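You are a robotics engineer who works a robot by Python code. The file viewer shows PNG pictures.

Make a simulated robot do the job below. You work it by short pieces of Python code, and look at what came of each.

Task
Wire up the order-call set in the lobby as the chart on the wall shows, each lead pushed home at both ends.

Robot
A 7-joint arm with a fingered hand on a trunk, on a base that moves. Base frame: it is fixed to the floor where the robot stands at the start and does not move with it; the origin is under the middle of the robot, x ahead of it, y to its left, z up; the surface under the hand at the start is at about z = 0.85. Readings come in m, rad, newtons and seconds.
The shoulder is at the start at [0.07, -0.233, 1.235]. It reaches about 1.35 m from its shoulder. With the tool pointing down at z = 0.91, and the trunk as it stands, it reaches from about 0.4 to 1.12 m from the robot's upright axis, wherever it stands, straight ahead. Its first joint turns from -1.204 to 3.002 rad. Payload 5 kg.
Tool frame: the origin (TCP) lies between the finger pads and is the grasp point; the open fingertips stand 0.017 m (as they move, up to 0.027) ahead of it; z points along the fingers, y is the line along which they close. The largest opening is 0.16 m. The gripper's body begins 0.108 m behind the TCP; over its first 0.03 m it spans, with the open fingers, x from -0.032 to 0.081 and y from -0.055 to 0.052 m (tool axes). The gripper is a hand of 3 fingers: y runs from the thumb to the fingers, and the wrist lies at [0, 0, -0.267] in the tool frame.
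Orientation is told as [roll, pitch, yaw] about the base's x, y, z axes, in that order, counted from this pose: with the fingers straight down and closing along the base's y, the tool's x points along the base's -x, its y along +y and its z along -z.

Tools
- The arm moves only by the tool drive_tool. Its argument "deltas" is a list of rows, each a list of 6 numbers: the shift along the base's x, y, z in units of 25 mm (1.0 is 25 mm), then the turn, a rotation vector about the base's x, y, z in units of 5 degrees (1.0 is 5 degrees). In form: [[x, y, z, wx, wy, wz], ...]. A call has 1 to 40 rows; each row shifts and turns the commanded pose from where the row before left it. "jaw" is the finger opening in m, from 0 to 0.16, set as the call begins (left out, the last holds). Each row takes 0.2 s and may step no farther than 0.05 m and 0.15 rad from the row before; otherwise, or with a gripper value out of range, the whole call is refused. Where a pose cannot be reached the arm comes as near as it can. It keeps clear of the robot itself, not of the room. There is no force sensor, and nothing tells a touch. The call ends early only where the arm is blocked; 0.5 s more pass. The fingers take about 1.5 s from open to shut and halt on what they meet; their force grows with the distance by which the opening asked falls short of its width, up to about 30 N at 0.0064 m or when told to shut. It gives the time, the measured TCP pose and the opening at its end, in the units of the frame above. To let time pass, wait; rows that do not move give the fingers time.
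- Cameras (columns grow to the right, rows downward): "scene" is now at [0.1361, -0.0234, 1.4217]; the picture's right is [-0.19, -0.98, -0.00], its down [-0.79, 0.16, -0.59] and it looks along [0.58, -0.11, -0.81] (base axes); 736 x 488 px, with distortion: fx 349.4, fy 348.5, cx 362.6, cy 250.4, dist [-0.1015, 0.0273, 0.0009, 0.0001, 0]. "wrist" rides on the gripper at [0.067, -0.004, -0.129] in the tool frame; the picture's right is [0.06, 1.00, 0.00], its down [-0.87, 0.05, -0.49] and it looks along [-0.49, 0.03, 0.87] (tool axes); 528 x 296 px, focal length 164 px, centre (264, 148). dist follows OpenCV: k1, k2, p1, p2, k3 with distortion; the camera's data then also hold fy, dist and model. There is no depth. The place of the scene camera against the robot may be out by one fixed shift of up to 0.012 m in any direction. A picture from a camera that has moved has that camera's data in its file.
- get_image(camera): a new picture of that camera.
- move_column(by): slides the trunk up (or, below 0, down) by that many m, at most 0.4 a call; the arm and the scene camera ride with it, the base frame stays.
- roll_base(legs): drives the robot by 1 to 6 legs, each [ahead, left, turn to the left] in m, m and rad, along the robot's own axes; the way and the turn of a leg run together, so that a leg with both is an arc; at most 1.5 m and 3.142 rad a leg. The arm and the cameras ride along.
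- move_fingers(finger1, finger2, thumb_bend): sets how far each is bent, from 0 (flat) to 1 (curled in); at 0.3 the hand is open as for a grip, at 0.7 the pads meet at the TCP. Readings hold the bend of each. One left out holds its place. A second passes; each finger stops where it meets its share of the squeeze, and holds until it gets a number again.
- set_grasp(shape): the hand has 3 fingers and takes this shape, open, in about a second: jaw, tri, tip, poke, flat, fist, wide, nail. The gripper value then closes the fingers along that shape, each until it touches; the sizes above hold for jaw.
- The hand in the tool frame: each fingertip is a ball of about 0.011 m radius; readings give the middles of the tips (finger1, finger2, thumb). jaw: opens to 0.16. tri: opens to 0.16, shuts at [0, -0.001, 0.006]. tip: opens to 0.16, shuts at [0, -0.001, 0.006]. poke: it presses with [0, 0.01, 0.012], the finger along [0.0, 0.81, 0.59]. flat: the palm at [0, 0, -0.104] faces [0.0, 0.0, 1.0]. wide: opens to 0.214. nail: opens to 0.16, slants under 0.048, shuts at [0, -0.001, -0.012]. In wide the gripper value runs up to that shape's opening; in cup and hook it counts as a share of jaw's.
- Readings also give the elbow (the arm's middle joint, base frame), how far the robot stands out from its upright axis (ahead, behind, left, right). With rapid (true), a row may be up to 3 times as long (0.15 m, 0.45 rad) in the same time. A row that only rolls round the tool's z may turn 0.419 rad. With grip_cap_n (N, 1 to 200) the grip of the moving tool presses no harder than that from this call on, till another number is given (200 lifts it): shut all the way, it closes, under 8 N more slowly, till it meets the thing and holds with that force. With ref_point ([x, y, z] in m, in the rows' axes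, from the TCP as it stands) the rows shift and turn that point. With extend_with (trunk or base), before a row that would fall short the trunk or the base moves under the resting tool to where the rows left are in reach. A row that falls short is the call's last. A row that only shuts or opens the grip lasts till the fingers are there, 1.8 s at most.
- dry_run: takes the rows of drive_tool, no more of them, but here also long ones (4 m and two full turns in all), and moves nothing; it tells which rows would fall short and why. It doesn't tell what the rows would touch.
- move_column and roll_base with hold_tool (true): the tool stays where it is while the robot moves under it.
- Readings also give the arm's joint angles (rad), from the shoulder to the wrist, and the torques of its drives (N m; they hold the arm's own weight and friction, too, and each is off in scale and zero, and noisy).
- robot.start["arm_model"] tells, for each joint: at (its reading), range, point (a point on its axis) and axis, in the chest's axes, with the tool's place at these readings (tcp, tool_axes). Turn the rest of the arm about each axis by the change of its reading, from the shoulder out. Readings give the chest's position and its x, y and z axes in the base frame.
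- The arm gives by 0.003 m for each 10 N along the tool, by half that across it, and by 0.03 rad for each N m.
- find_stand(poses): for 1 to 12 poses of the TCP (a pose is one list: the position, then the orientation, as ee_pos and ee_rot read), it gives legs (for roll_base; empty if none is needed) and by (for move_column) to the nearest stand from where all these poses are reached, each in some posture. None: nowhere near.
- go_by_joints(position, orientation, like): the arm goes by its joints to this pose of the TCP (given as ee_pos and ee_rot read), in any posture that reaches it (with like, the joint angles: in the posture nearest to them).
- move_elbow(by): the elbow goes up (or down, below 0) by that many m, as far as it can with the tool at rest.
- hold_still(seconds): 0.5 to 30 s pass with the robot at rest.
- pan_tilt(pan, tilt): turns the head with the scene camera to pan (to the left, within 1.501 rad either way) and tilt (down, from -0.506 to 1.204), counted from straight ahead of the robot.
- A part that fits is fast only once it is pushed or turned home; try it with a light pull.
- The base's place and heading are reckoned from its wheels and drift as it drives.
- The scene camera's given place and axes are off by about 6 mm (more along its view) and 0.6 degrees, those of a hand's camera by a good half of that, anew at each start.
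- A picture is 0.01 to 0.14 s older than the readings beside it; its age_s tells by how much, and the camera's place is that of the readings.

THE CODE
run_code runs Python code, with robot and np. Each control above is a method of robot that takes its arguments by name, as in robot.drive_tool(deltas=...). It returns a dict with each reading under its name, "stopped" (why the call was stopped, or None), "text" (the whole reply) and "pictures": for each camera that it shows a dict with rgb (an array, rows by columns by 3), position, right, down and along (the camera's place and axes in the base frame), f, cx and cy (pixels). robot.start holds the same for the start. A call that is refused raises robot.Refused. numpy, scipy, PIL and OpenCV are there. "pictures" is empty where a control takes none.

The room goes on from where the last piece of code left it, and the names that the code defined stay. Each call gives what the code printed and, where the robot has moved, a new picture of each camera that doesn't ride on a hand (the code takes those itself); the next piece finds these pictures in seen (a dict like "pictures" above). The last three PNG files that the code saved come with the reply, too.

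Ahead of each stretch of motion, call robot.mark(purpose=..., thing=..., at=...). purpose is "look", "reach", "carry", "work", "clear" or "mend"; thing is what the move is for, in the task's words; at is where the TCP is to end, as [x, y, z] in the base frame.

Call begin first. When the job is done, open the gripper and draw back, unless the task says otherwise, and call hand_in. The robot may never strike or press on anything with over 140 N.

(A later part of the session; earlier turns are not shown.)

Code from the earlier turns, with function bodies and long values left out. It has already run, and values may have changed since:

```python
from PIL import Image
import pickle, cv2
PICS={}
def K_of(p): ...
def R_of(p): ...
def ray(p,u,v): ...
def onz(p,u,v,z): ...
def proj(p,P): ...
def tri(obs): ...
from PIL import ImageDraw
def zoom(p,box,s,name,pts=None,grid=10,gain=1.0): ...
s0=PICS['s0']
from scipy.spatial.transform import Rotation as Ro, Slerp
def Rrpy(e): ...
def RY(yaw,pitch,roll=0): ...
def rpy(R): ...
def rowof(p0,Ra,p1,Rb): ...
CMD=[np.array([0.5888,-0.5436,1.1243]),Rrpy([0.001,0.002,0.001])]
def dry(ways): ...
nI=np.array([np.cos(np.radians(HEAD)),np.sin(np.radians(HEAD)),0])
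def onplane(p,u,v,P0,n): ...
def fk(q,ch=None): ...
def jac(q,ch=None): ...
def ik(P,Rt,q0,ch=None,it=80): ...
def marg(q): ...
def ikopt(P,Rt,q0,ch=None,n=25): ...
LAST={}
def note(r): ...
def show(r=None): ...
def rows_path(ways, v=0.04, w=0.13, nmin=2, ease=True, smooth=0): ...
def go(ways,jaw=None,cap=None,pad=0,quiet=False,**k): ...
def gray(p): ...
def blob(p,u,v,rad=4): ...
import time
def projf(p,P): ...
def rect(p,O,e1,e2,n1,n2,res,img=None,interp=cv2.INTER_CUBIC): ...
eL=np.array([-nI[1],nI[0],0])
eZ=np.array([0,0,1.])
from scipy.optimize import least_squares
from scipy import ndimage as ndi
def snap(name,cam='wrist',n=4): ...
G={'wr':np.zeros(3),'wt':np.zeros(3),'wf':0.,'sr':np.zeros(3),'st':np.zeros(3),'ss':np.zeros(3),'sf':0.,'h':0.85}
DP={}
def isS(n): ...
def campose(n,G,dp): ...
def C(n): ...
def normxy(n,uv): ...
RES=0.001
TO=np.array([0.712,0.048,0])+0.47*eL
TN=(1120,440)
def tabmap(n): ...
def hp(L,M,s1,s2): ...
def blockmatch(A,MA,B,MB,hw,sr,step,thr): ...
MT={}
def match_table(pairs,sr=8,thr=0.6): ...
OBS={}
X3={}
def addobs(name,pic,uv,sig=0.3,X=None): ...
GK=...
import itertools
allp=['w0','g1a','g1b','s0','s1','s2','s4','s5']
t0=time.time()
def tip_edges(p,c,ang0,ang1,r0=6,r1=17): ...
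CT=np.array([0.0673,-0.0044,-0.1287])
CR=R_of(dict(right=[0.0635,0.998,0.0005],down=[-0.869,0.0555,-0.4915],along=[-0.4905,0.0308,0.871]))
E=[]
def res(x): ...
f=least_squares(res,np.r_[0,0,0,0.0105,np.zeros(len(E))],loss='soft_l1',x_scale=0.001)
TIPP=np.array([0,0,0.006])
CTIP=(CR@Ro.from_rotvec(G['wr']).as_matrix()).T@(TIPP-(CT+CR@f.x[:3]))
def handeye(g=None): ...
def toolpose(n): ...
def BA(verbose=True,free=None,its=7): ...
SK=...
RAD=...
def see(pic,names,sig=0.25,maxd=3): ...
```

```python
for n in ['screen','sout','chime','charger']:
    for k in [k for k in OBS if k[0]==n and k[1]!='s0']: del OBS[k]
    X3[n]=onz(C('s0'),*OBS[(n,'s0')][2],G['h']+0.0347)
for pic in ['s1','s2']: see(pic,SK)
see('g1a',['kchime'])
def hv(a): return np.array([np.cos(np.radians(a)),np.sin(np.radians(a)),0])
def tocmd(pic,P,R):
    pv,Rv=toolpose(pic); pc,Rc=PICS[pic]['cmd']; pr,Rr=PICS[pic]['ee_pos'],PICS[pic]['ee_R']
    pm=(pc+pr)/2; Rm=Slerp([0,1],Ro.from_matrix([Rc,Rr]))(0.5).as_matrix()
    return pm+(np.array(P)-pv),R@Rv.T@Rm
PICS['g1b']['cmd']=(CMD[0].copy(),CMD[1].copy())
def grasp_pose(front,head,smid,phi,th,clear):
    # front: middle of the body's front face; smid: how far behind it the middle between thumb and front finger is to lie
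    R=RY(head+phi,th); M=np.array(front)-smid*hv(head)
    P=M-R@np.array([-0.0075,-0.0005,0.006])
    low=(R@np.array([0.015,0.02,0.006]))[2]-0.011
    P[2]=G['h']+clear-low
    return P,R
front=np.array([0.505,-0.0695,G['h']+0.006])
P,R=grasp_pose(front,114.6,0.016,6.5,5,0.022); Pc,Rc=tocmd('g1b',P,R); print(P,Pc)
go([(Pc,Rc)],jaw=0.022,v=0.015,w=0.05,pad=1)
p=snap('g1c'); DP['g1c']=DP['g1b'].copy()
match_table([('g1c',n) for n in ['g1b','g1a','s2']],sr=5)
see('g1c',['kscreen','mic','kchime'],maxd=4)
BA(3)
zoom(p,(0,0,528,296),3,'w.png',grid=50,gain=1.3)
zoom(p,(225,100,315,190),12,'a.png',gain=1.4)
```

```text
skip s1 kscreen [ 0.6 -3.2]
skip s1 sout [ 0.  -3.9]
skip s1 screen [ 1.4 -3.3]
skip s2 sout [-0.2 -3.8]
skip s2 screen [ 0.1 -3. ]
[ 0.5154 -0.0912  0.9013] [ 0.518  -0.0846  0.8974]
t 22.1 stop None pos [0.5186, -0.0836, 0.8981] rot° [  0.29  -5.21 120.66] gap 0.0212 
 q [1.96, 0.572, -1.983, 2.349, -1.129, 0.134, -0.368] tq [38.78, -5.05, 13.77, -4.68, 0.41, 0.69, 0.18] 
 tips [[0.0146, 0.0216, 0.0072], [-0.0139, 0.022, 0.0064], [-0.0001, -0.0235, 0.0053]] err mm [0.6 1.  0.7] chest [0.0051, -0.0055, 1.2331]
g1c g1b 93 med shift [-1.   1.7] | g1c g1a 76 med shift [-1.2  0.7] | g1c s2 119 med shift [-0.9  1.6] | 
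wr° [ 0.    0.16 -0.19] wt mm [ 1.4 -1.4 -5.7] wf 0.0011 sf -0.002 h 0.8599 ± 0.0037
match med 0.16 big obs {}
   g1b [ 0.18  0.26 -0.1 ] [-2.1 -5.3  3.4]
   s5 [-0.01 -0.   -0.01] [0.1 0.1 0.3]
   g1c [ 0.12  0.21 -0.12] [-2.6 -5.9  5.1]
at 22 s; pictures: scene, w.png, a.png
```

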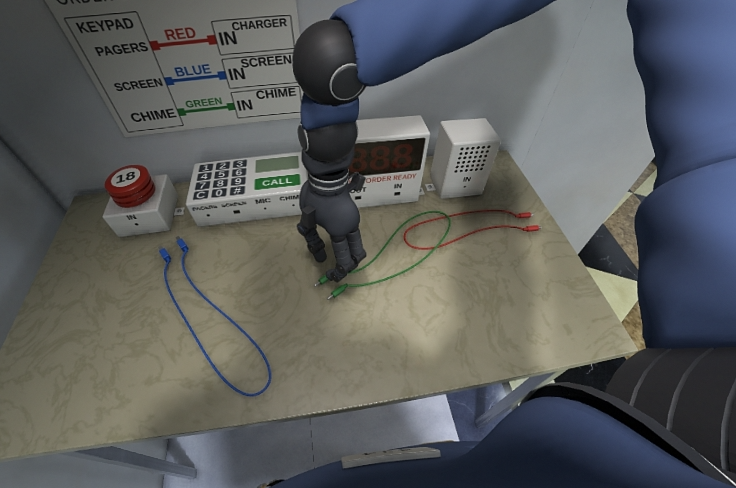

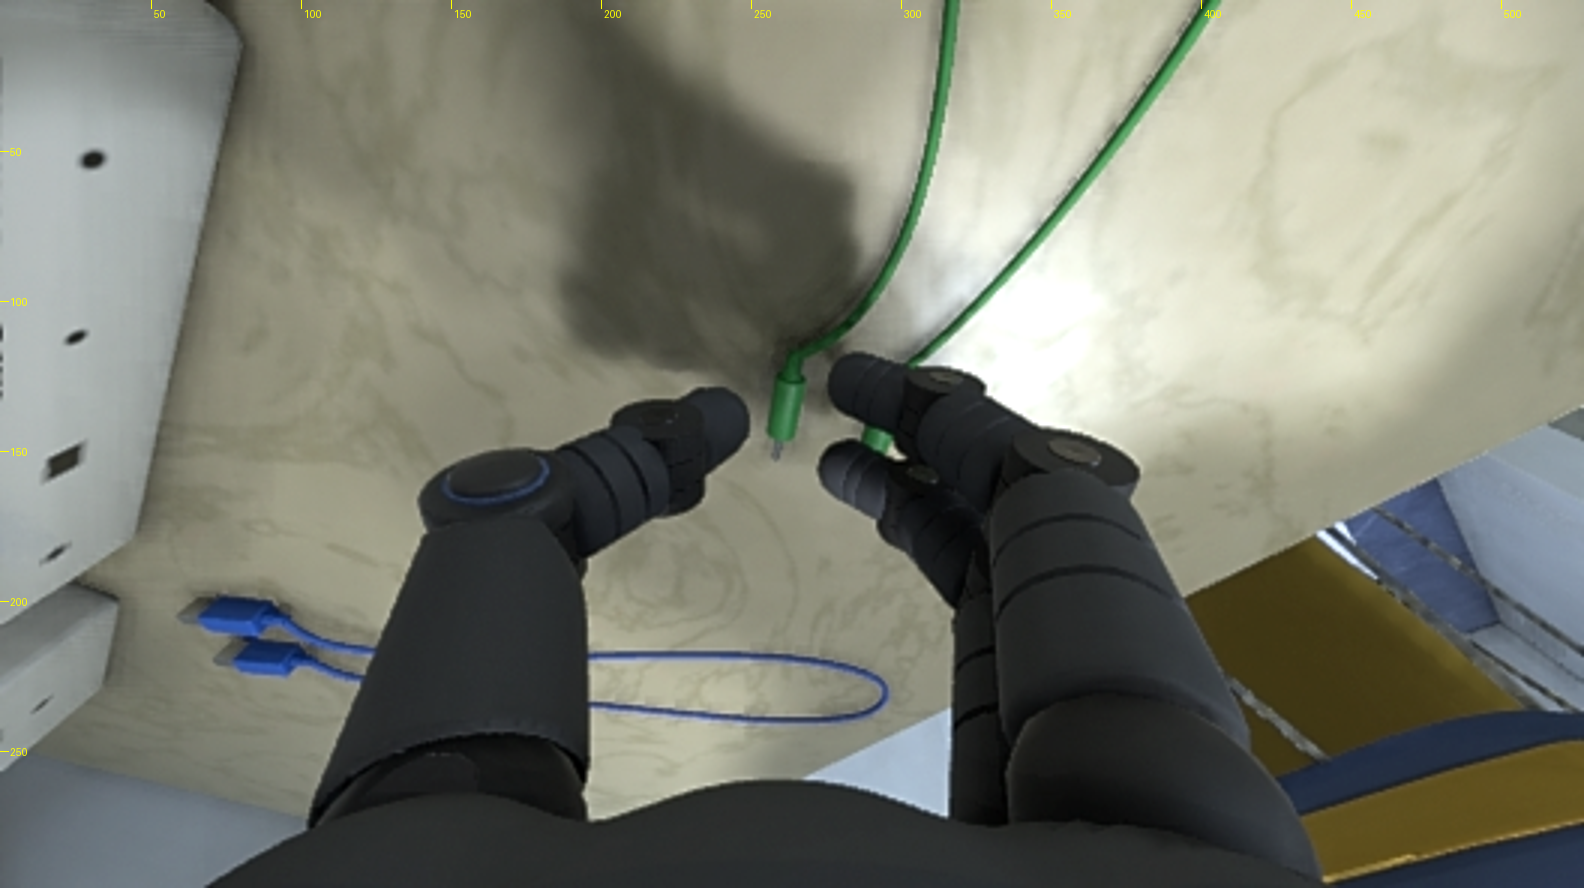

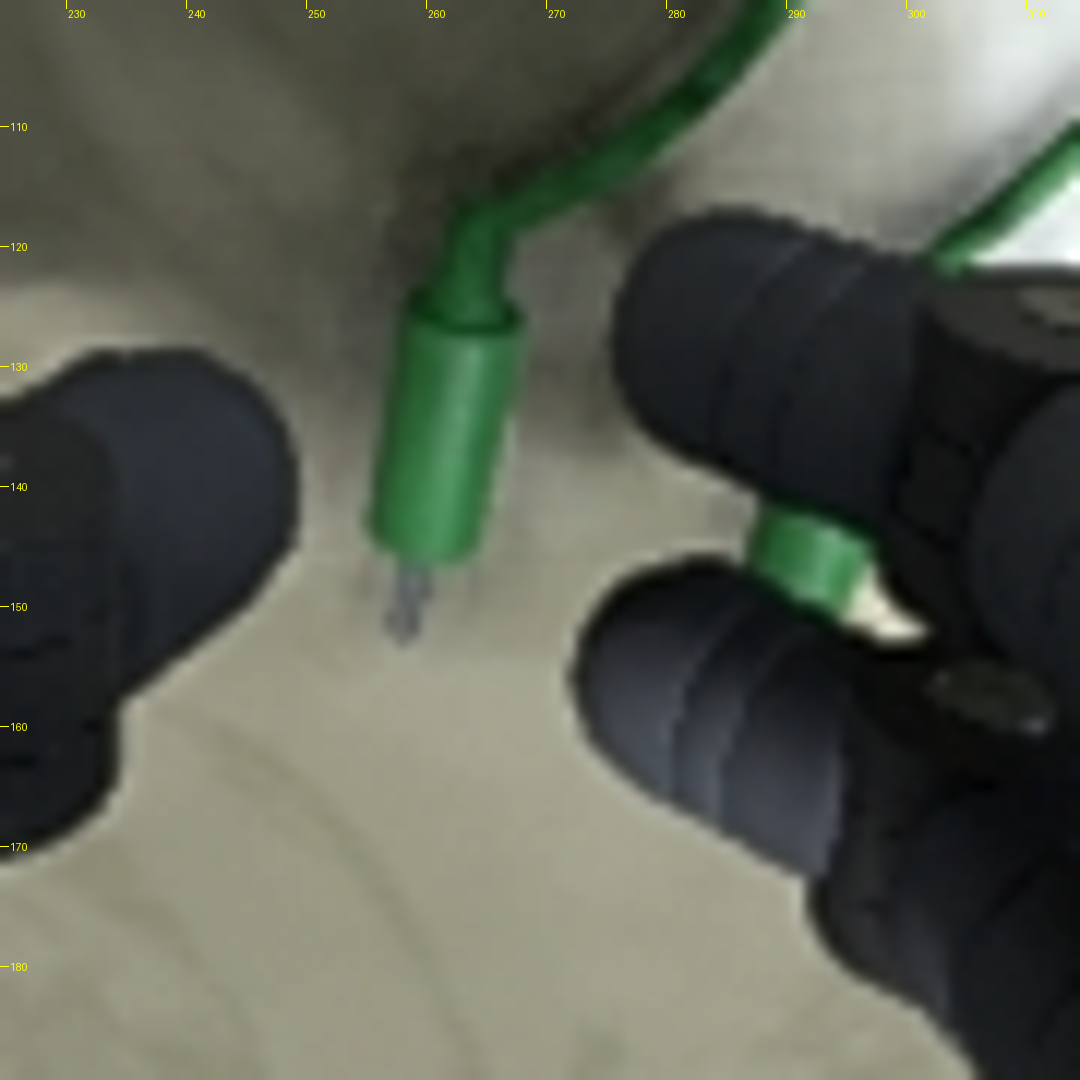

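```python
from scipy.spatial import ConvexHull
def blob(p,u,v,rad=4):
    g=gray(p); ui,vi=int(round(u)),int(round(v)); H,W_=g.shape
    x0,y0=max(ui-rad,0),max(vi-rad,0); W=g[y0:vi+rad+1,x0:ui+rad+1]; yy,xx=np.mgrid[0:W.shape[0],0:W.shape[1]]
    bg=np.percentile(W,70); near=np.hypot(xx+x0-u,yy+y0-v)<=max(2.2,rad*0.5)
    k=np.unravel_index(np.where(near,W,999).argmin(),W.shape); lo=W[k]
    lab,_=ndi.label(W<(bg+lo)/2); m=ndi.binary_dilation(lab==lab[k],np.ones((3,3)))
    ring=ndi.binary_dilation(m,np.ones((3,3)))&~m
    if ring.sum()>4: bg=np.median(W[ring])
    d=np.clip((bg-W)/(bg-lo),0,0.8)*m
    return x0+(d*xx).sum()/d.sum(),y0+(d*yy).sum()/d.sum()
OBS.clear()
for n,uv in SK.items():
    uv=blob(s0,*uv,6 if n in('kscreen','sout','screen') else 4); addobs(n,'s0',uv,0.25); X3[n]=onz(C('s0'),*uv,G['h']+0.0347)
for pic in ['s1','s2']: see(pic,SK)
for pic in ['g1a','g1b','g1c']: see(pic,['pagers','kscreen','mic','kchime'],maxd=4)
BA(1)
def socks():
    for n in SK: print(n,X3[n],'over table',round(X3[n][2]-G['h'],4),'along n',round(X3[n]@nI,4),'along L',round(X3[n]@eL,4))
socks()
# plug frame: origin middle of the body's front face, x toward the pin, z up
ANG=np.linspace(0,2*np.pi,40,endpoint=False)
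def ringpts(x,r): return np.c_[np.full(40,x),r*np.cos(ANG),r*np.sin(ANG)]
def parts_round(d):
    rb,Lb,rp,Lp,rr,Lr=d
    return [np.vstack([ringpts(0,rb),ringpts(-Lb,rb)]),np.vstack([ringpts(0,rp),ringpts(Lp-0.6*rp,rp),ringpts(Lp,0.55*rp)]),np.vstack([ringpts(-Lb,rr*1.2),ringpts(-Lb-Lr,rr*0.9)])]
def plugR(x): return Ro.from_euler('ZYX',[x[3],-x[4],x[5]]).as_matrix()
def silh(cam,parts,x,step=0.8):
    R=plugR(x); U=[np.c_[projf(cam,P@R.T+x[:3])] for P in parts]; Hs=[ConvexHull(u) for u in U]; out=[]
    for k,(u,h) in enumerate(zip(U,Hs)):
        vs=h.vertices; acc=0
        for a,b in zip(vs,np.roll(vs,-1)):
            e=u[b]-u[a];L=np.linalg.norm(e); 
            if L<1e-9: continue
            nrm=np.array([e[1],-e[0]])/L
            while acc<L:
                t=acc/L; q=u[a]+t*e
                if all((h2.equations[:,:2]@q+h2.equations[:,2]).max()>0.9 for j,h2 in enumerate(Hs) if j!=k): out.append((k,a,b,t,q,nrm))
                acc+=step
            acc-=L
    return out
def fingermask(p):
    im=p['rgb'].astype(float); mx=im.max(2);mn=im.min(2)
    m=(mx<88)&(im[...,2]>=im[...,1]-2)&(mx-mn<22)
    return ndi.binary_opening(m,iterations=1)
def find_edges(cam,parts,x,ch,sr=2.0,use=(0,1,2),mask=True):
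    img=cam['rgb'][...,ch].astype(float); fm=ndi.distance_transform_edt(~fingermask(cam)) if mask else np.full(img.shape,9.)
    co=ndi.spline_filter(img); out=[]
    for k,a,b,t,q,nrm in silh(cam,parts,x):
        if k not in use: continue
        if ndi.map_coordinates(fm,[[q[1]],[q[0]]],order=1)[0]<2.0: continue
        s=np.arange(-sr,sr+.01,0.1); pr=ndi.map_coordinates(co,[q[1]+s*nrm[1],q[0]+s*nrm[0]],order=3,prefilter=False)
        d=np.gradient(pr)*10; j=d.argmax()
        if j in(0,len(s)-1) or d[j]<(9 if k==1 else 14): continue
        out.append((k,a,b,t,q+s[j]*nrm,nrm))
    return out
def fit_plug(cams,pf,x0,d0,xs,ds,ch,extra=None,its=4,sr=2.0,use=(0,1,2),xm=None):
    z=np.r_[x0,d0].astype(float); zm=np.r_[x0 if xm is None else xm,d0].astype(float); sig=np.r_[xs,ds]
    for it in range(its):
        ED=[find_edges(c,pf(z[6:]),z[:6],ch,sr if it<2 else 1.2,use) for c in cams]
        def res(y):
            zz=z+y*sig; parts=pf(zz[6:]); R=plugR(zz); out=[]
            for c,ed in zip(cams,ED):
                if not ed: continue
                P=np.array([parts[k][a]*(1-t)+parts[k][b]*t for k,a,b,t,_,_ in ed]); uv=np.c_[projf(c,P@R.T+zz[:3])]
                out.append(((uv-np.array([e[4] for e in ed]))*np.array([e[5] for e in ed])).sum(1)/0.4)
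            r=np.concatenate(out); r=r/np.sqrt(np.sqrt(1+r*r))
            return np.r_[r,(zz-zm)/sig,extra(zz) if extra else []]
        f=least_squares(res,np.zeros(len(z))); z=z+f.x*sig
    sd=np.sqrt(np.diag(np.linalg.inv(f.jac.T@f.jac)))*sig
    return z[:6],z[6:],ED,sd
def drawfit(cam,pf,x,d,ed,name,half=32,s=14,more=None,gain=1.4):
    c=proj(cam,x[:3])[0]; box=(int(c[0]-half),int(c[1]-half),int(c[0]+half),int(c[1]+half))
    im=zoom(cam,box,s,None,gain=gain); dr=ImageDraw.Draw(im)
    def dot(q,col,r=1.5): X=(q[0]-box[0]+.5)*s;Y=(q[1]-box[1]+.5)*s; dr.ellipse([X-r,Y-r,X+r,Y+r],fill=col)
    for e in silh(cam,pf(d),x): dot(e[4],(255,0,255))
    for e in ed or []: dot(e[4],(255,255,0),1)
    for q in more if more is not None else []: dot(q,(0,255,255),3)
    if name: im.save(name)
    return im
def side(ims,name): Image.fromarray(np.hstack([np.array(i) for i in ims])).save(name)
cams=[C(n) for n in ['g1a','g1b','g1c']]
x,DG,ED,sd=fit_plug(cams,parts_round,[0.505,-0.0695,G['h']+0.006,np.radians(114.6),0,0],[0.006,0.025,0.00175,0.0135,0.003,0.01],[0.005]*3+[0.1,0.01,1e-4],[0.001,0.003,0.0004,0.002,0.001,0.002],0,extra=lambda z:[(z[2]-G['h']-z[6])/0.0002],its=5)
print(x[:3],np.degrees(x[3:5]),DG*1e3,sd*1e3)
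side([drawfit(c,parts_round,x,DG,e,None,half=26,s=12) for c,e in zip(cams,ED)],'a.png')
```

```text
wr° [-0.    0.16 -0.19] wt mm [ 1.4 -1.4 -5.7] wf 0.0012 sf -0.002 h 0.8599 ± 0.0037
match med 0.16 big obs {}
   g1c [ 0.12  0.21 -0.12] [-2.6 -5.9  5.1]
charger [0.7401 0.2742 0.8919] over table 0.032 along n 0.6914 along L 0.3806
pagers [0.7166 0.1221 0.8945] over table 0.0347 along n 0.6907 along L 0.2266
kscreen [0.7085 0.0626 0.8946] over table 0.0348 along n 0.6915 along L 0.1666
mic [0.7003 0.003  0.8947] over table 0.0348 along n 0.6922 along L 0.1065
kchime [ 0.6924 -0.0563  0.8943] over table 0.0345 along n 0.6932 along L 0.0467
sout [ 0.6738 -0.1945  0.8945] over table 0.0346 along n 0.6951 along L -0.0928
screen [ 0.66   -0.2799  0.8966] over table 0.0367 along n 0.6941 along L -0.1793
chime [ 0.6375 -0.4345  0.8981] over table 0.0382 along n 0.6947 along L -0.3355
[ 0.5053 -0.0689  0.8656] [114.7407   0.0183] [ 5.7622 24.1613  1.7184 13.3275  3.1154 10.2343] [0.1126 0.2026 0.1985 3.3622 9.9253 0.1    0.0508 0.332  0.1062 0.3522 0.1058 0.3265]
at 22 s; pictures: a.png
```

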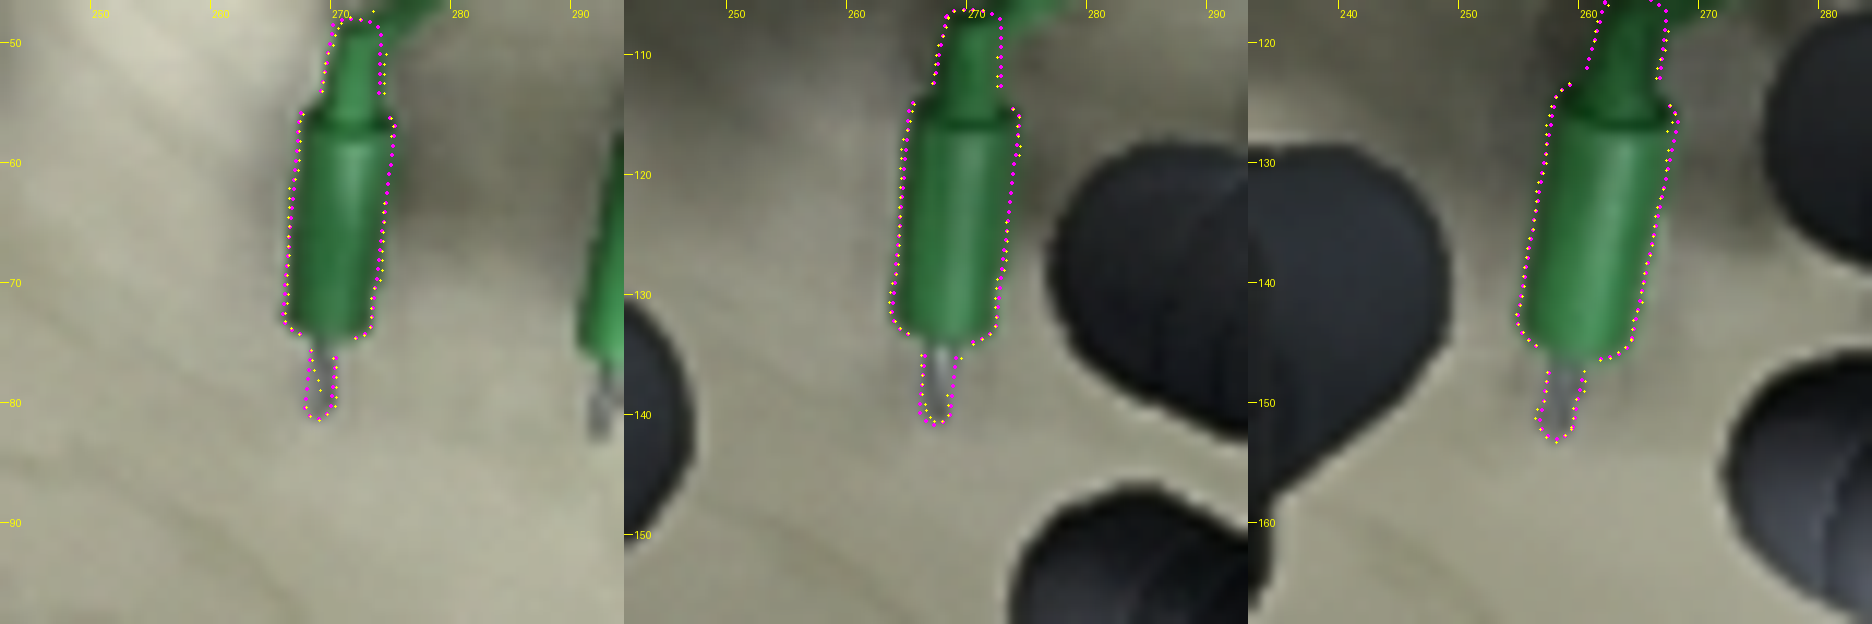

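```python
xg1=x.copy()
P,R=grasp_pose(x[:3],np.degrees(x[3]),0.0155,6.5,5,0.0); Pc,Rc=tocmd('g1c',P,R); print(P,Pc)
go([(Pc,Rc)],v=0.008,w=0.05,pad=1)
def newpic(name,prev,others,socks_=(),sr=5,v=2):
    p=snap(name); DP[name]=DP[prev].copy()
    match_table([(name,n) for n in [prev]+others],sr=sr)
    if socks_: see(name,socks_,maxd=4)
    BA(v); pv,Rv=toolpose(name); T=p['tips']@Rv.T+pv
    print('tool vis',pv,np.round(np.degrees(rpy(Rv)),2),'tips clear mm',np.round((T[:,2]-0.011-G['h'])*1e3,1))
    return p
p=newpic('g1d','g1c',['g1b','s2'],['kscreen','mic','kchime'],v=4)
def intool(n,x):
    pv,Rv=toolpose(n); Rp=Rv.T@plugR(x); e=Ro.from_matrix(Rp).as_euler('ZYX'); return np.r_[Rv.T@(x[:3]-pv),e[0],-e[1],e[2]]
x,_,ED,sd=fit_plug([C('g1c'),C('g1d')],parts_round,xg1,DG,[0.005]*3+[0.1,0.01,1e-4],[1e-4]*6,0,extra=lambda z:[(z[2]-G['h']-z[6])/0.0002])
print(x[:3],np.degrees(x[3:5]),intool('g1d',x))
drawfit(C('g1d'),parts_round,x,DG,ED[1],'a.png',half=45,s=11)
```

```text
[ 0.5155 -0.0901  0.8781] [ 0.518  -0.0841  0.8729]
t 23.6 stop None pos [0.5184, -0.0847, 0.8741] rot° [  0.    -4.87 121.24] gap 0.0208 
 q [1.929, 0.564, -2.009, 2.349, -1.115, 0.08, -0.38] tq [39.98, -3.78, 14.31, -4.22, 0.39, 0.52, 0.2] 
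 tips [[0.0146, 0.0216, 0.0072], [-0.0139, 0.022, 0.0064], [-0.0001, -0.0235, 0.0053]] err mm [ 0.4 -0.6  1.2] chest [0.0039, -0.004, 1.2324]
g1d g1c 120 med shift [-1.3 -0. ] | g1d g1b 85 med shift [-1.2  0.1] | g1d s2 121 med shift [-1.3  0. ] | 
wr° [-0.01  0.15 -0.19] wt mm [ 1.4 -1.4 -5.7] wf 0.0011 sf -0.0019 h 0.86 ± 0.0035
match med 0.16 big obs {}
   g1b [ 0.19  0.26 -0.09] [-2.2 -5.5  3.4]
   s5 [-0.01 -0.01 -0.  ] [0.1 0.1 0.3]
   g1c [ 0.13  0.2  -0.11] [-2.7 -6.1  5. ]
   g1d [ 0.08  0.17 -0.15] [-2.4 -5.3  5.4]
tool vis [ 0.5149 -0.0906  0.879 ] [  0.14  -4.79 121.31] tips clear mm [-0.3  2.8  2.7]
[ 0.5051 -0.0694  0.8658] [114.6876  -0.1484] [-0.022  -0.0027  0.015  -3.0254  0.0853  3.1295]
at 24 s; pictures: scene, a.png
```

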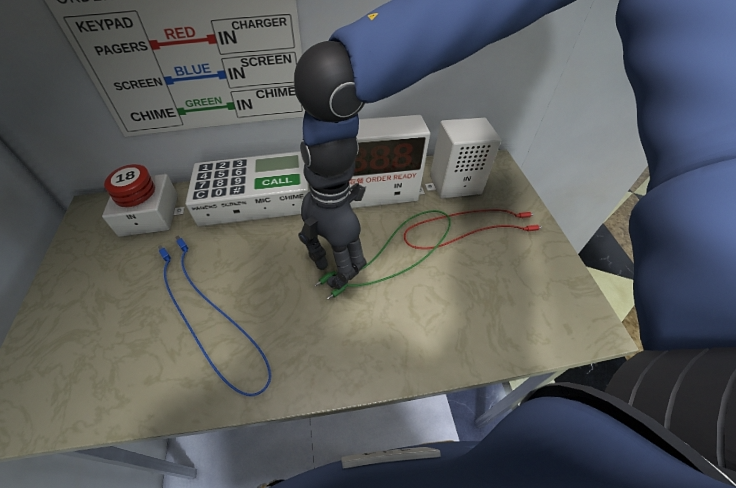

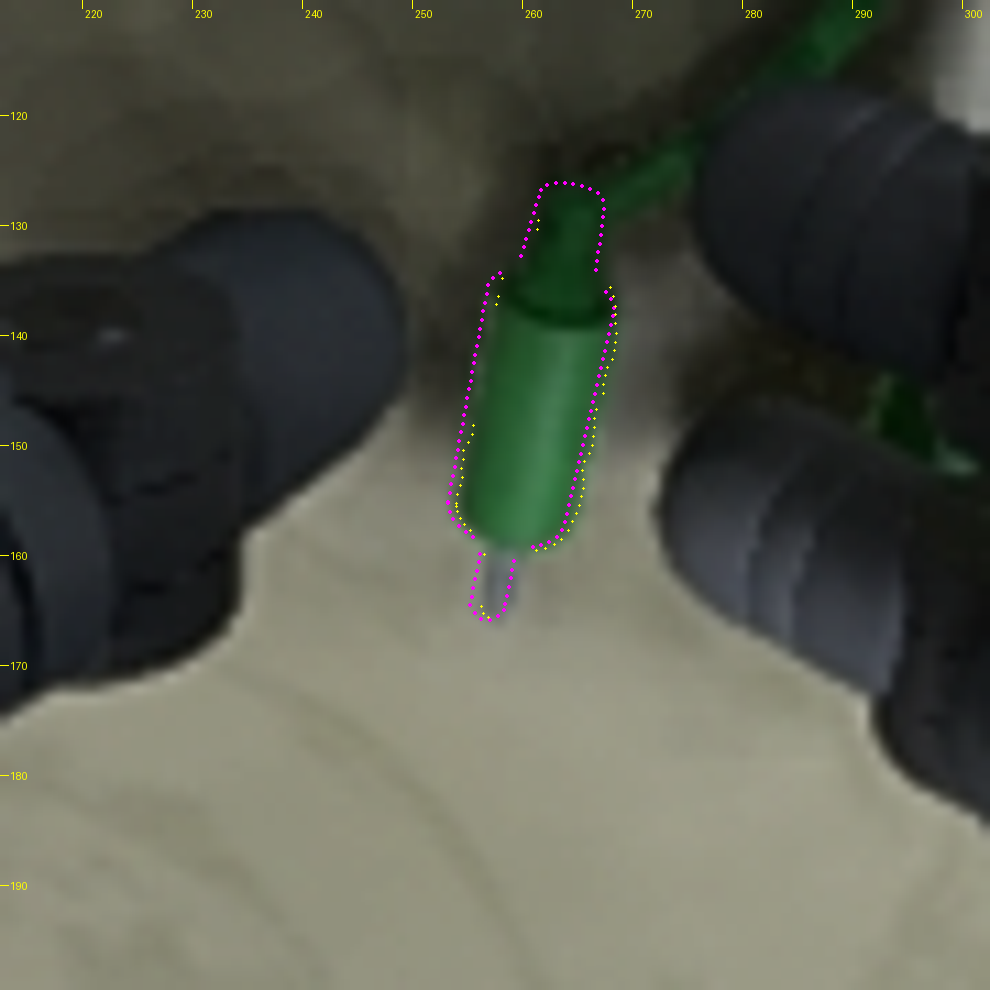

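```python
go([(CMD[0]+[0,0,-0.003],CMD[1])],nmin=2,pad=1)
p=newpic('g1e','g1d',['g1c','s2'],['kscreen','mic','kchime'],v=2)
x,_,ED,sd=fit_plug([C('g1e')],parts_round,x,DG,[0.005]*3+[0.1,0.003,1e-4],[1e-4]*6,0,extra=lambda z:[(z[2]-G['h']-z[6])/0.0001])
print(x[:3],np.degrees(x[3:5]),intool('g1e',x))
drawfit(C('g1e'),parts_round,x,DG,ED[0],'a.png',half=45,s=11,gain=1.8)
```

```text
t 24.3 stop None pos [0.5175, -0.0826, 0.871] rot° [  0.    -4.87 121.24] gap 0.0208 
 q [1.925, 0.56, -2.009, 2.346, -1.115, 0.077, -0.382] tq [40.72, -5.12, 13.01, -4.17, 0.37, 0.48, 0.29] 
 tips [[0.0146, 0.0216, 0.0072], [-0.0139, 0.022, 0.0064], [-0.0001, -0.0235, 0.0053]] err mm [-0.5  1.5  1.1] chest [0.0039, -0.0039, 1.2324]
g1e g1d 157 med shift [0.8 0.1] | g1e g1c 140 med shift [0.8 0.2] | g1e s2 139 med shift [0.7 0.2] | 
wr° [-0.01  0.15 -0.19] wt mm [ 1.4 -1.4 -5.7] wf 0.0012 sf -0.0019 h 0.8603 ± 0.0035
match med 0.17 big obs {}
   g1d [ 0.08  0.17 -0.16] [-2.6 -5.5  5.5]
   g1e [ 0.1   0.26 -0.08] [-2.4 -6.4  6.4]
tool vis [ 0.5149 -0.0903  0.8764] [  0.16  -4.77 121.32] tips clear mm [-3.2 -0.  -0.2]
[ 0.503  -0.0698  0.866 ] [116.0348  -0.1519] [-0.0228 -0.0005  0.0123 -3.0488  0.0853  3.1312]
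at 24 s; pictures: scene, a.png
```

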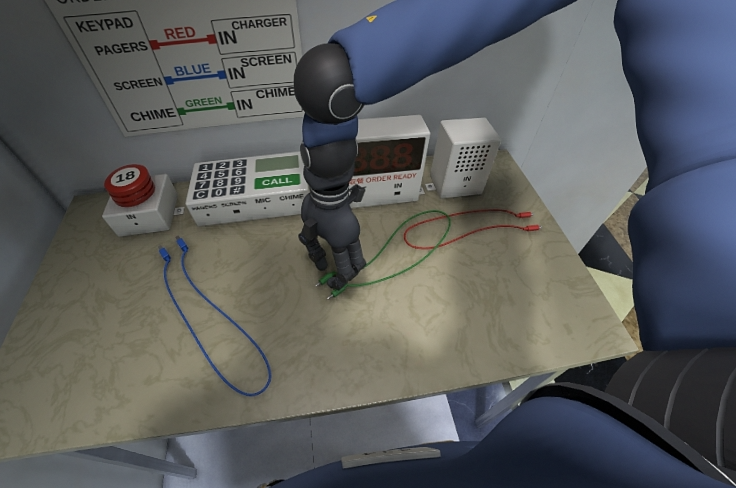

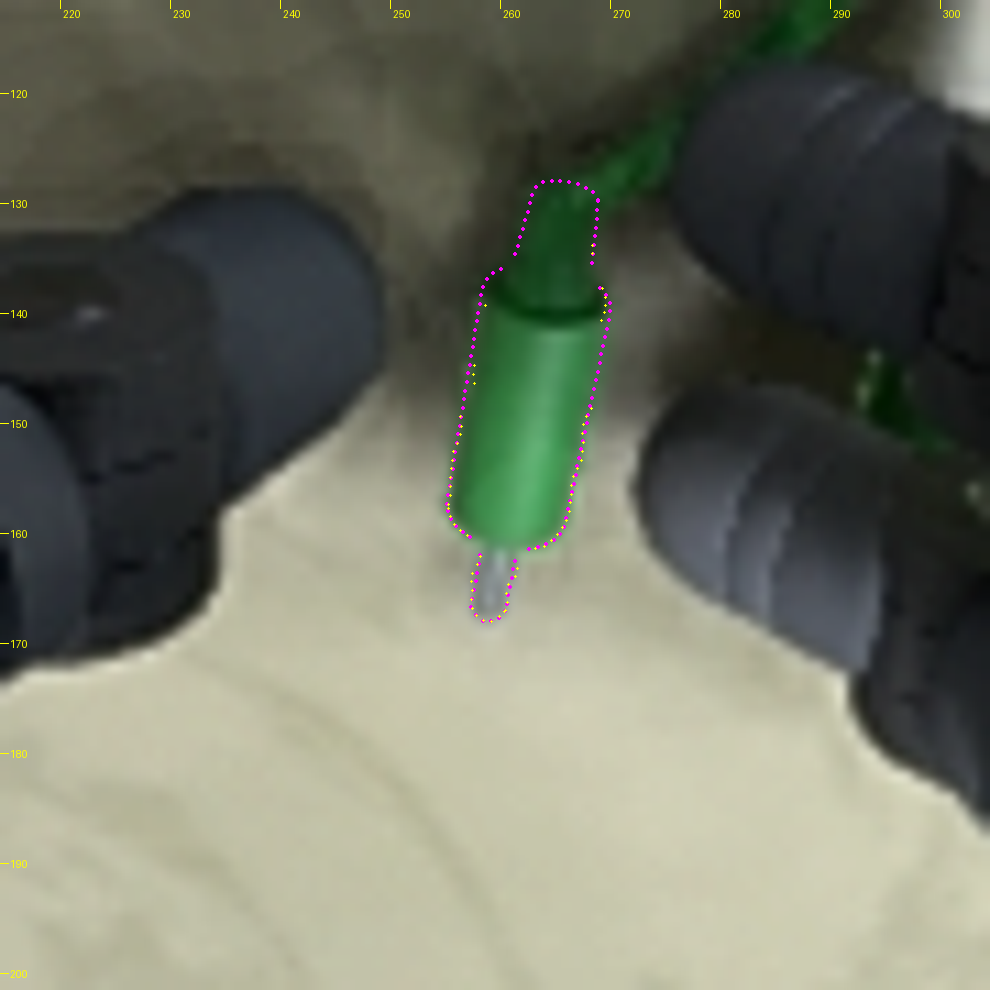

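```python
go([(CMD[0]+[0,0,-0.004],CMD[1])],nmin=2,pad=1)
p=newpic('g1f','g1e',['g1c','s2'],['kscreen','mic','kchime'],v=2)
x,_,ED,sd=fit_plug([C('g1f')],parts_round,x,DG,[0.005]*3+[0.1,0.003,1e-4],[1e-4]*6,0,extra=lambda z:[(z[2]-G['h']-z[6])/0.0001])
print(x[:3],np.degrees(x[3:5]),intool('g1f',x))
drawfit(C('g1f'),parts_round,x,DG,ED[0],'a.png',half=45,s=11,gain=1.8)
```

```text
t 25.0 stop None pos [0.5169, -0.0856, 0.8713] rot° [ -0.06  -5.04 121.18] gap 0.0216 
 q [1.92, 0.565, -2.011, 2.346, -1.114, 0.073, -0.386] tq [36.64, -4.98, 11.38, -5.77, 0.68, -0.35, 0.24] 
 tips [[0.0154, 0.021, 0.0069], [-0.0139, 0.022, 0.0064], [-0.0001, -0.0235, 0.0053]] err mm [-1.1 -1.5  5.4] chest [0.0039, -0.0043, 1.232]
g1f g1e 155 med shift [-0.1  0.2] | g1f g1c 130 med shift [-0.1  0.2] | g1f s2 135 med shift [-0.1  0.1] | 
wr° [-0.01  0.14 -0.19] wt mm [ 1.4 -1.4 -5.7] wf 0.0012 sf -0.0019 h 0.8614 ± 0.0034
match med 0.16 big obs {}
   g1e [ 0.1   0.27 -0.08] [-2.6 -7.   7. ]
   g1f [ 0.16  0.19 -0.1 ] [-3.4 -6.1  6.4]
tool vis [ 0.514  -0.0914  0.8758] [ -0.02  -4.99 121.29] tips clear mm [-4.8 -1.8 -1.9]
[ 0.5028 -0.0706  0.8671] [116.0939  -0.1637] [-0.0228 -0.0013  0.0107 -3.0505  0.0896  3.134 ]
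at 25 s; pictures: scene, a.png
```

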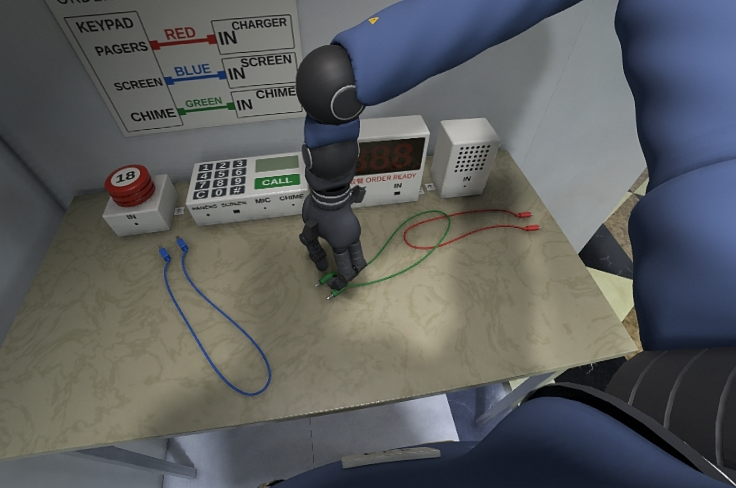

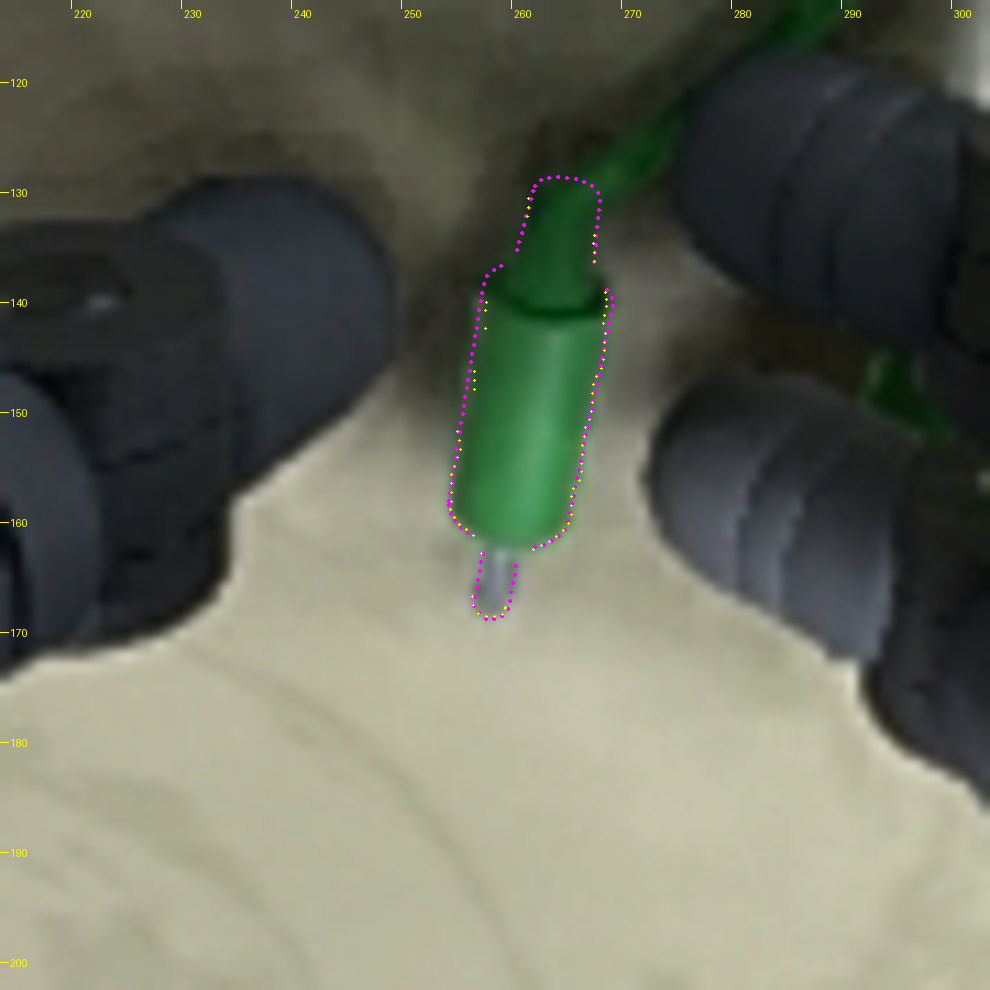

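```python
TOUCH=[('g1f',np.array([0.015,0.0215,0.0063]),-0.0003,0.0004)]
# add touch constraints to the adjustment
_src_note='touch'
def BA(verbose=True,its=7):
    names=sorted({n for k in MT for n in k}|{k[1] for k in OBS},key=lambda n:list(PICS).index(n)); pn=sorted(X3)
    x0=np.concatenate([np.atleast_1d(G[k]) for k,_,_ in GK]+[DP.get(n,np.zeros(6)) for n in names]+[X3[n] for n in pn]); ng=sum(k[1] for k in GK)
    ci={n:ng+6*i for i,n in enumerate(names)}; pi={n:ng+6*len(names)+3*i for i,n in enumerate(pn)}
    def unp(x):
        g={};o=0
        for k,l,_ in GK: g[k]=x[o:o+l].copy() if l>1 else x[o]; o+=l
        return g
    def blocks(x,only=None,base=None):
        g=unp(x); out={}
        if only is None: cp={n:campose(n,g,x[ci[n]:ci[n]+6]) for n in names}
        else:
            cp=dict(base)
            if only in ci: cp[only]=campose(only,g,x[ci[only]:ci[only]+6])
        def hit(n,xy):
            R,t,fs=cp[n]; d=xy@R[:,:2].T/fs+R[:,2]; return t[:2]+d[:,:2]*((g['h']-t[2])/d[:,2:3])
        for (a,b),(xa,xb,sig) in MT.items():
            if only is None or only in(a,b): out[('m',a,b)]=((hit(a,xa)-hit(b,xb))/sig[:,None]).ravel()
        for (nm,n),(xy,sig,_) in OBS.items():
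            if only is None or only in(nm,n):
                R,t,fs=cp[n]; c=(x[pi[nm]:pi[nm]+3]-t)@R; out[('o',nm,n)]=(c[:2]/c[2]*fs-xy)*PICS[n]['f']/sig
        Rc,tc=handeye(g)
        for n,T,cl,sg in TOUCH:
            if only is None or only==n:
                R,t,_=cp[n]; out[('t',n)]=np.array([((R@Rc.T@(T-tc)+t)[2]-0.011-g['h']-cl)/sg,0])
        if only is None: out[('he',)]=np.r_[(Rc.T@(TIPP-tc)-CTIP)/[0.0003,0.0003,0.0006],0]
        return out,cp
    N=len(x0); Cov=np.diag(np.concatenate([np.full(l,s) for _,l,s in GK]+[np.r_[np.full(3,np.radians(0.1)),np.full(3,0.0007 if not isS(n) else 0.001)] for n in names]+[np.full(3,0.1) for n in pn])**2)
    for a in names:
        for b in names:
            if isS(a) or isS(b): continue
            if (a=='w0')!=(b=='w0'): continue
            d2=(np.linalg.norm(PICS[a]['position']-PICS[b]['position'])/0.5)**2+(Ro.from_matrix(PICS[a]['_R'].T@PICS[b]['_R']).magnitude()/1.8)**2
            k=np.exp(-d2/2); Cov[ci[a]:ci[a]+6,ci[b]:ci[b]+6]+=k*np.diag(np.r_[np.full(3,np.radians(0.3)),np.full(3,0.005)]**2)
    Pinv=np.linalg.inv(Cov)
    pmean=np.r_[np.zeros(ng-1),0.85,np.zeros(6*len(names)),np.concatenate([X3[n] for n in pn]) if pn else []]
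    x=x0.copy(); own=[None]*ng+[n for n in names for _ in range(6)]+[n for n in pn for _ in range(3)]
    for it in range(its):
        b,cp=blocks(x); ks=list(b); off=np.r_[0,np.cumsum([len(b[k]) for k in ks])]; oi={k:off[i] for i,k in enumerate(ks)}; r=np.concatenate([b[k] for k in ks])
        J=np.zeros((len(r),N))
        for j in range(N):
            xx=x.copy();xx[j]+=1e-6
            for k,v in blocks(xx,own[j],cp)[0].items(): J[oi[k]:oi[k]+len(v),j]=(v-b[k])/1e-6
        rn=np.repeat(np.linalg.norm(r.reshape(-1,2),axis=1),2); w=1/(1+(rn/(1.5 if it>1 else 8))**2); w[-4-2*len(TOUCH):]=1
        Hs=J.T@(J*w[:,None])+Pinv; dx=-np.linalg.solve(Hs,J.T@(w*r)+Pinv@(x-pmean)); x=x+dx
        if np.abs(dx).max()<3e-5 and it>2: break
    G.update(unp(x))
    for n in names: DP[n]=x[ci[n]:ci[n]+6].copy()
    for n in pn: X3[n]=x[pi[n]:pi[n]+3].copy()
    sd=np.sqrt(np.diag(np.linalg.inv(Hs))); b,_=blocks(x)
    if verbose:
        print('wr°',np.round(np.degrees(G['wr']),2),'wt mm',np.round(G['wt']*1e3,1),'wf',round(G['wf'],4),'sf',round(G['sf'],4),'h',round(G['h'],4),'±',round(sd[ng-1],4),'touch',[round(v[0],1) for k,v in b.items() if k[0]=='t'])
        print('match med',np.round(np.median(np.abs(np.concatenate([v for k,v in b.items() if k[0]=='m']))),2),'big obs',{k[1:]:np.round(v,1).tolist() for k,v in b.items() if k[0]=='o' and np.abs(v).max()>2.5})
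        for n in names[-int(verbose):]: print('  ',n,np.round(np.degrees(DP[n][:3]),2),np.round(DP[n][3:]*1e3,1))
BA(14); socks()
PICS['s6']=seen['scene']
f0=onz(C('g1b'),268.1,132,G['h']+0.006)
x,DG,ED,sd=fit_plug([C(n) for n in ['g1a','g1b','g1c']],parts_round,[*f0,np.radians(114.6),0,0],DG*1.03,[0.005]*3+[0.1,0.01,1e-4],[0.001,0.003,0.0004,0.002,0.001,0.002],0,extra=lambda z:[(z[2]-G['h']-z[6])/0.0002],its=5)
print(x[:3],np.degrees(x[3:5]),DG*1e3)
x,_,ED,sd=fit_plug([C('g1f')],parts_round,x+[-0.002,-0.001,0,0.02,0,0],DG,[0.005]*3+[0.1,0.003,1e-4],[1e-4]*6,0,extra=lambda z:[(z[2]-G['h']-z[6])/0.0001])
print(x[:3],np.degrees(x[3:5]),intool('g1f',x)); xg1=x.copy()
```

```text
wr° [-0.    0.17 -0.23] wt mm [ 1.3 -1.5 -4.6] wf 0.0015 sf -0.0019 h 0.8557 ± 0.0034 touch [np.float64(-1.5)]
match med 0.17 big obs {}
   s0 [-0.01 -0.   -0.  ] [ 0.1 -0.   0.2]
   w0 [-0.02  0.12  0.02] [-2.5  7.2 -1.1]
   s1 [0.04 0.03 0.01] [-0.2 -0.  -0.9]
   s2 [-0.03  0.01 -0.01] [0.2 0.2 0.2]
   g1a [ 0.    0.11 -0.05] [-2.5 -4.9  0.9]
   s4 [-0.   -0.01  0.  ] [ 0.1 -0.3  0.2]
   g1b [ 0.18  0.26 -0.07] [-1.8 -3.7  2.2]
   s5 [-0.01 -0.   -0.01] [0.  0.1 0.2]
   g1c [ 0.13  0.19 -0.08] [-2.3 -4.3  3.6]
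   g1d [ 0.07  0.17 -0.13] [-2.  -3.5  3.7]
   g1e [ 0.09  0.25 -0.06] [-1.8 -4.5  4.5]
   g1f [ 0.15  0.17 -0.08] [-2.6 -3.7  3.9]
charger [0.7422 0.2808 0.8876] over table 0.032 along n 0.6926 along L 0.3874
pagers [0.7182 0.1269 0.8907] over table 0.0351 along n 0.6915 along L 0.2317
kscreen [0.71   0.0669 0.8908] over table 0.0351 along n 0.6923 along L 0.1711
mic [0.7018 0.0067 0.8908] over table 0.0352 along n 0.6931 along L 0.1104
kchime [ 0.6938 -0.0532  0.8905] over table 0.0349 along n 0.6941 along L 0.05
sout [ 0.675  -0.1927  0.8906] over table 0.035 along n 0.6961 along L -0.0908
screen [ 0.661  -0.2789  0.8928] over table 0.0371 along n 0.695 along L -0.1782
chime [ 0.6384 -0.4351  0.8942] over table 0.0386 along n 0.6957 along L -0.336
[ 0.5048 -0.0659  0.8615] [114.6863   0.0105] [ 5.8198 24.3658  1.7485 13.4257  3.1838 10.3567]
[ 0.5025 -0.0662  0.8614] [116.0938   0.006 ] [-0.0247 -0.0012  0.0142 -3.051   0.0869  3.134 ]
at 25 s; pictures: none, as the robot has not moved
```

```python
F1=np.array([0.015,0.0215,0.0063])
e=np.degrees(rpy(CMD[1])); Rn=RY(e[2]+1,-e[1]-2,e[0]+2)
Pn=CMD[0]+CMD[1]@F1-Rn@F1+[0,0,0.0022]+0.0015*hv(116)
go([(Pn,Rn)],nmin=2)
go([(Pn,Rn)],jaw=0.0,cap=14,nmin=5)
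p=newpic('g1g','g1f',['g1c','s2'],['kscreen','mic','kchime'],v=1)
x,_,ED,sd=fit_plug([C('g1g')],parts_round,xg1,DG,[0.005]*3+[0.1,0.003,1e-4],[1e-4]*6,0,extra=lambda z:[(z[2]-G['h']-z[6])/0.0001],use=(0,1),sr=3)
print(x[:3],np.degrees(x[3:5]),intool('g1g',x))
drawfit(C('g1g'),parts_round,x,DG,ED[0],'a.png',half=45,s=11,gain=1.8)
```

```text
t 25.7 stop None pos [0.5171, -0.0819, 0.8694] rot° [  1.78  -2.98 122.15] gap 0.0211 
 q [1.927, 0.522, -2.012, 2.328, -1.143, 0.098, -0.382] tq [37.47, -2.58, 12.23, -4.25, 1.0, 0.31, 0.14] 
 tips [[0.0152, 0.0225, 0.007], [-0.0139, 0.022, 0.0064], [0.0, -0.0217, 0.0046]] err mm [0.2 0.3 2.5] chest [0.0058, -0.0041, 1.2324]
t 27.7 stop None pos [0.5167, -0.0811, 0.8688] rot° [  1.78  -2.98 122.27] gap 0.0025 
 q [1.927, 0.52, -2.011, 2.33, -1.143, 0.096, -0.38] tq [36.53, -2.39, 12.11, -4.4, 0.31, 0.34, 0.15] 
 tips [[0.0149, 0.0138, 0.0071], [-0.0145, 0.0109, 0.0071], [-0.0001, -0.0146, 0.0053]] err mm [-0.2  1.1  1.9] chest [0.0055, -0.0043, 1.2324]
g1g g1f 138 med shift [0.1 0.2] | g1g g1c 137 med shift [0.2 0.2] | g1g s2 166 med shift [-0.   0.3] | 
wr° [-0.01  0.16 -0.24] wt mm [ 1.3 -1.6 -4.4] wf 0.0015 sf -0.0019 h 0.8561 ± 0.0034 touch [np.float64(-1.7)]
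match med 0.17 big obs {}
   g1g [ 0.02  0.21 -0.15] [-2.5 -4.   3.6]
tool vis [ 0.5151 -0.0864  0.8736] [  1.91  -2.83 122.36] tips clear mm [-0.9  0.4  0.7]
[ 0.5041 -0.0617  0.8619] [117.7124  -0.0072] [-0.0261 -0.0044  0.0129 -3.0588  0.0466  3.1044]
at 28 s; pictures: scene, a.png
```

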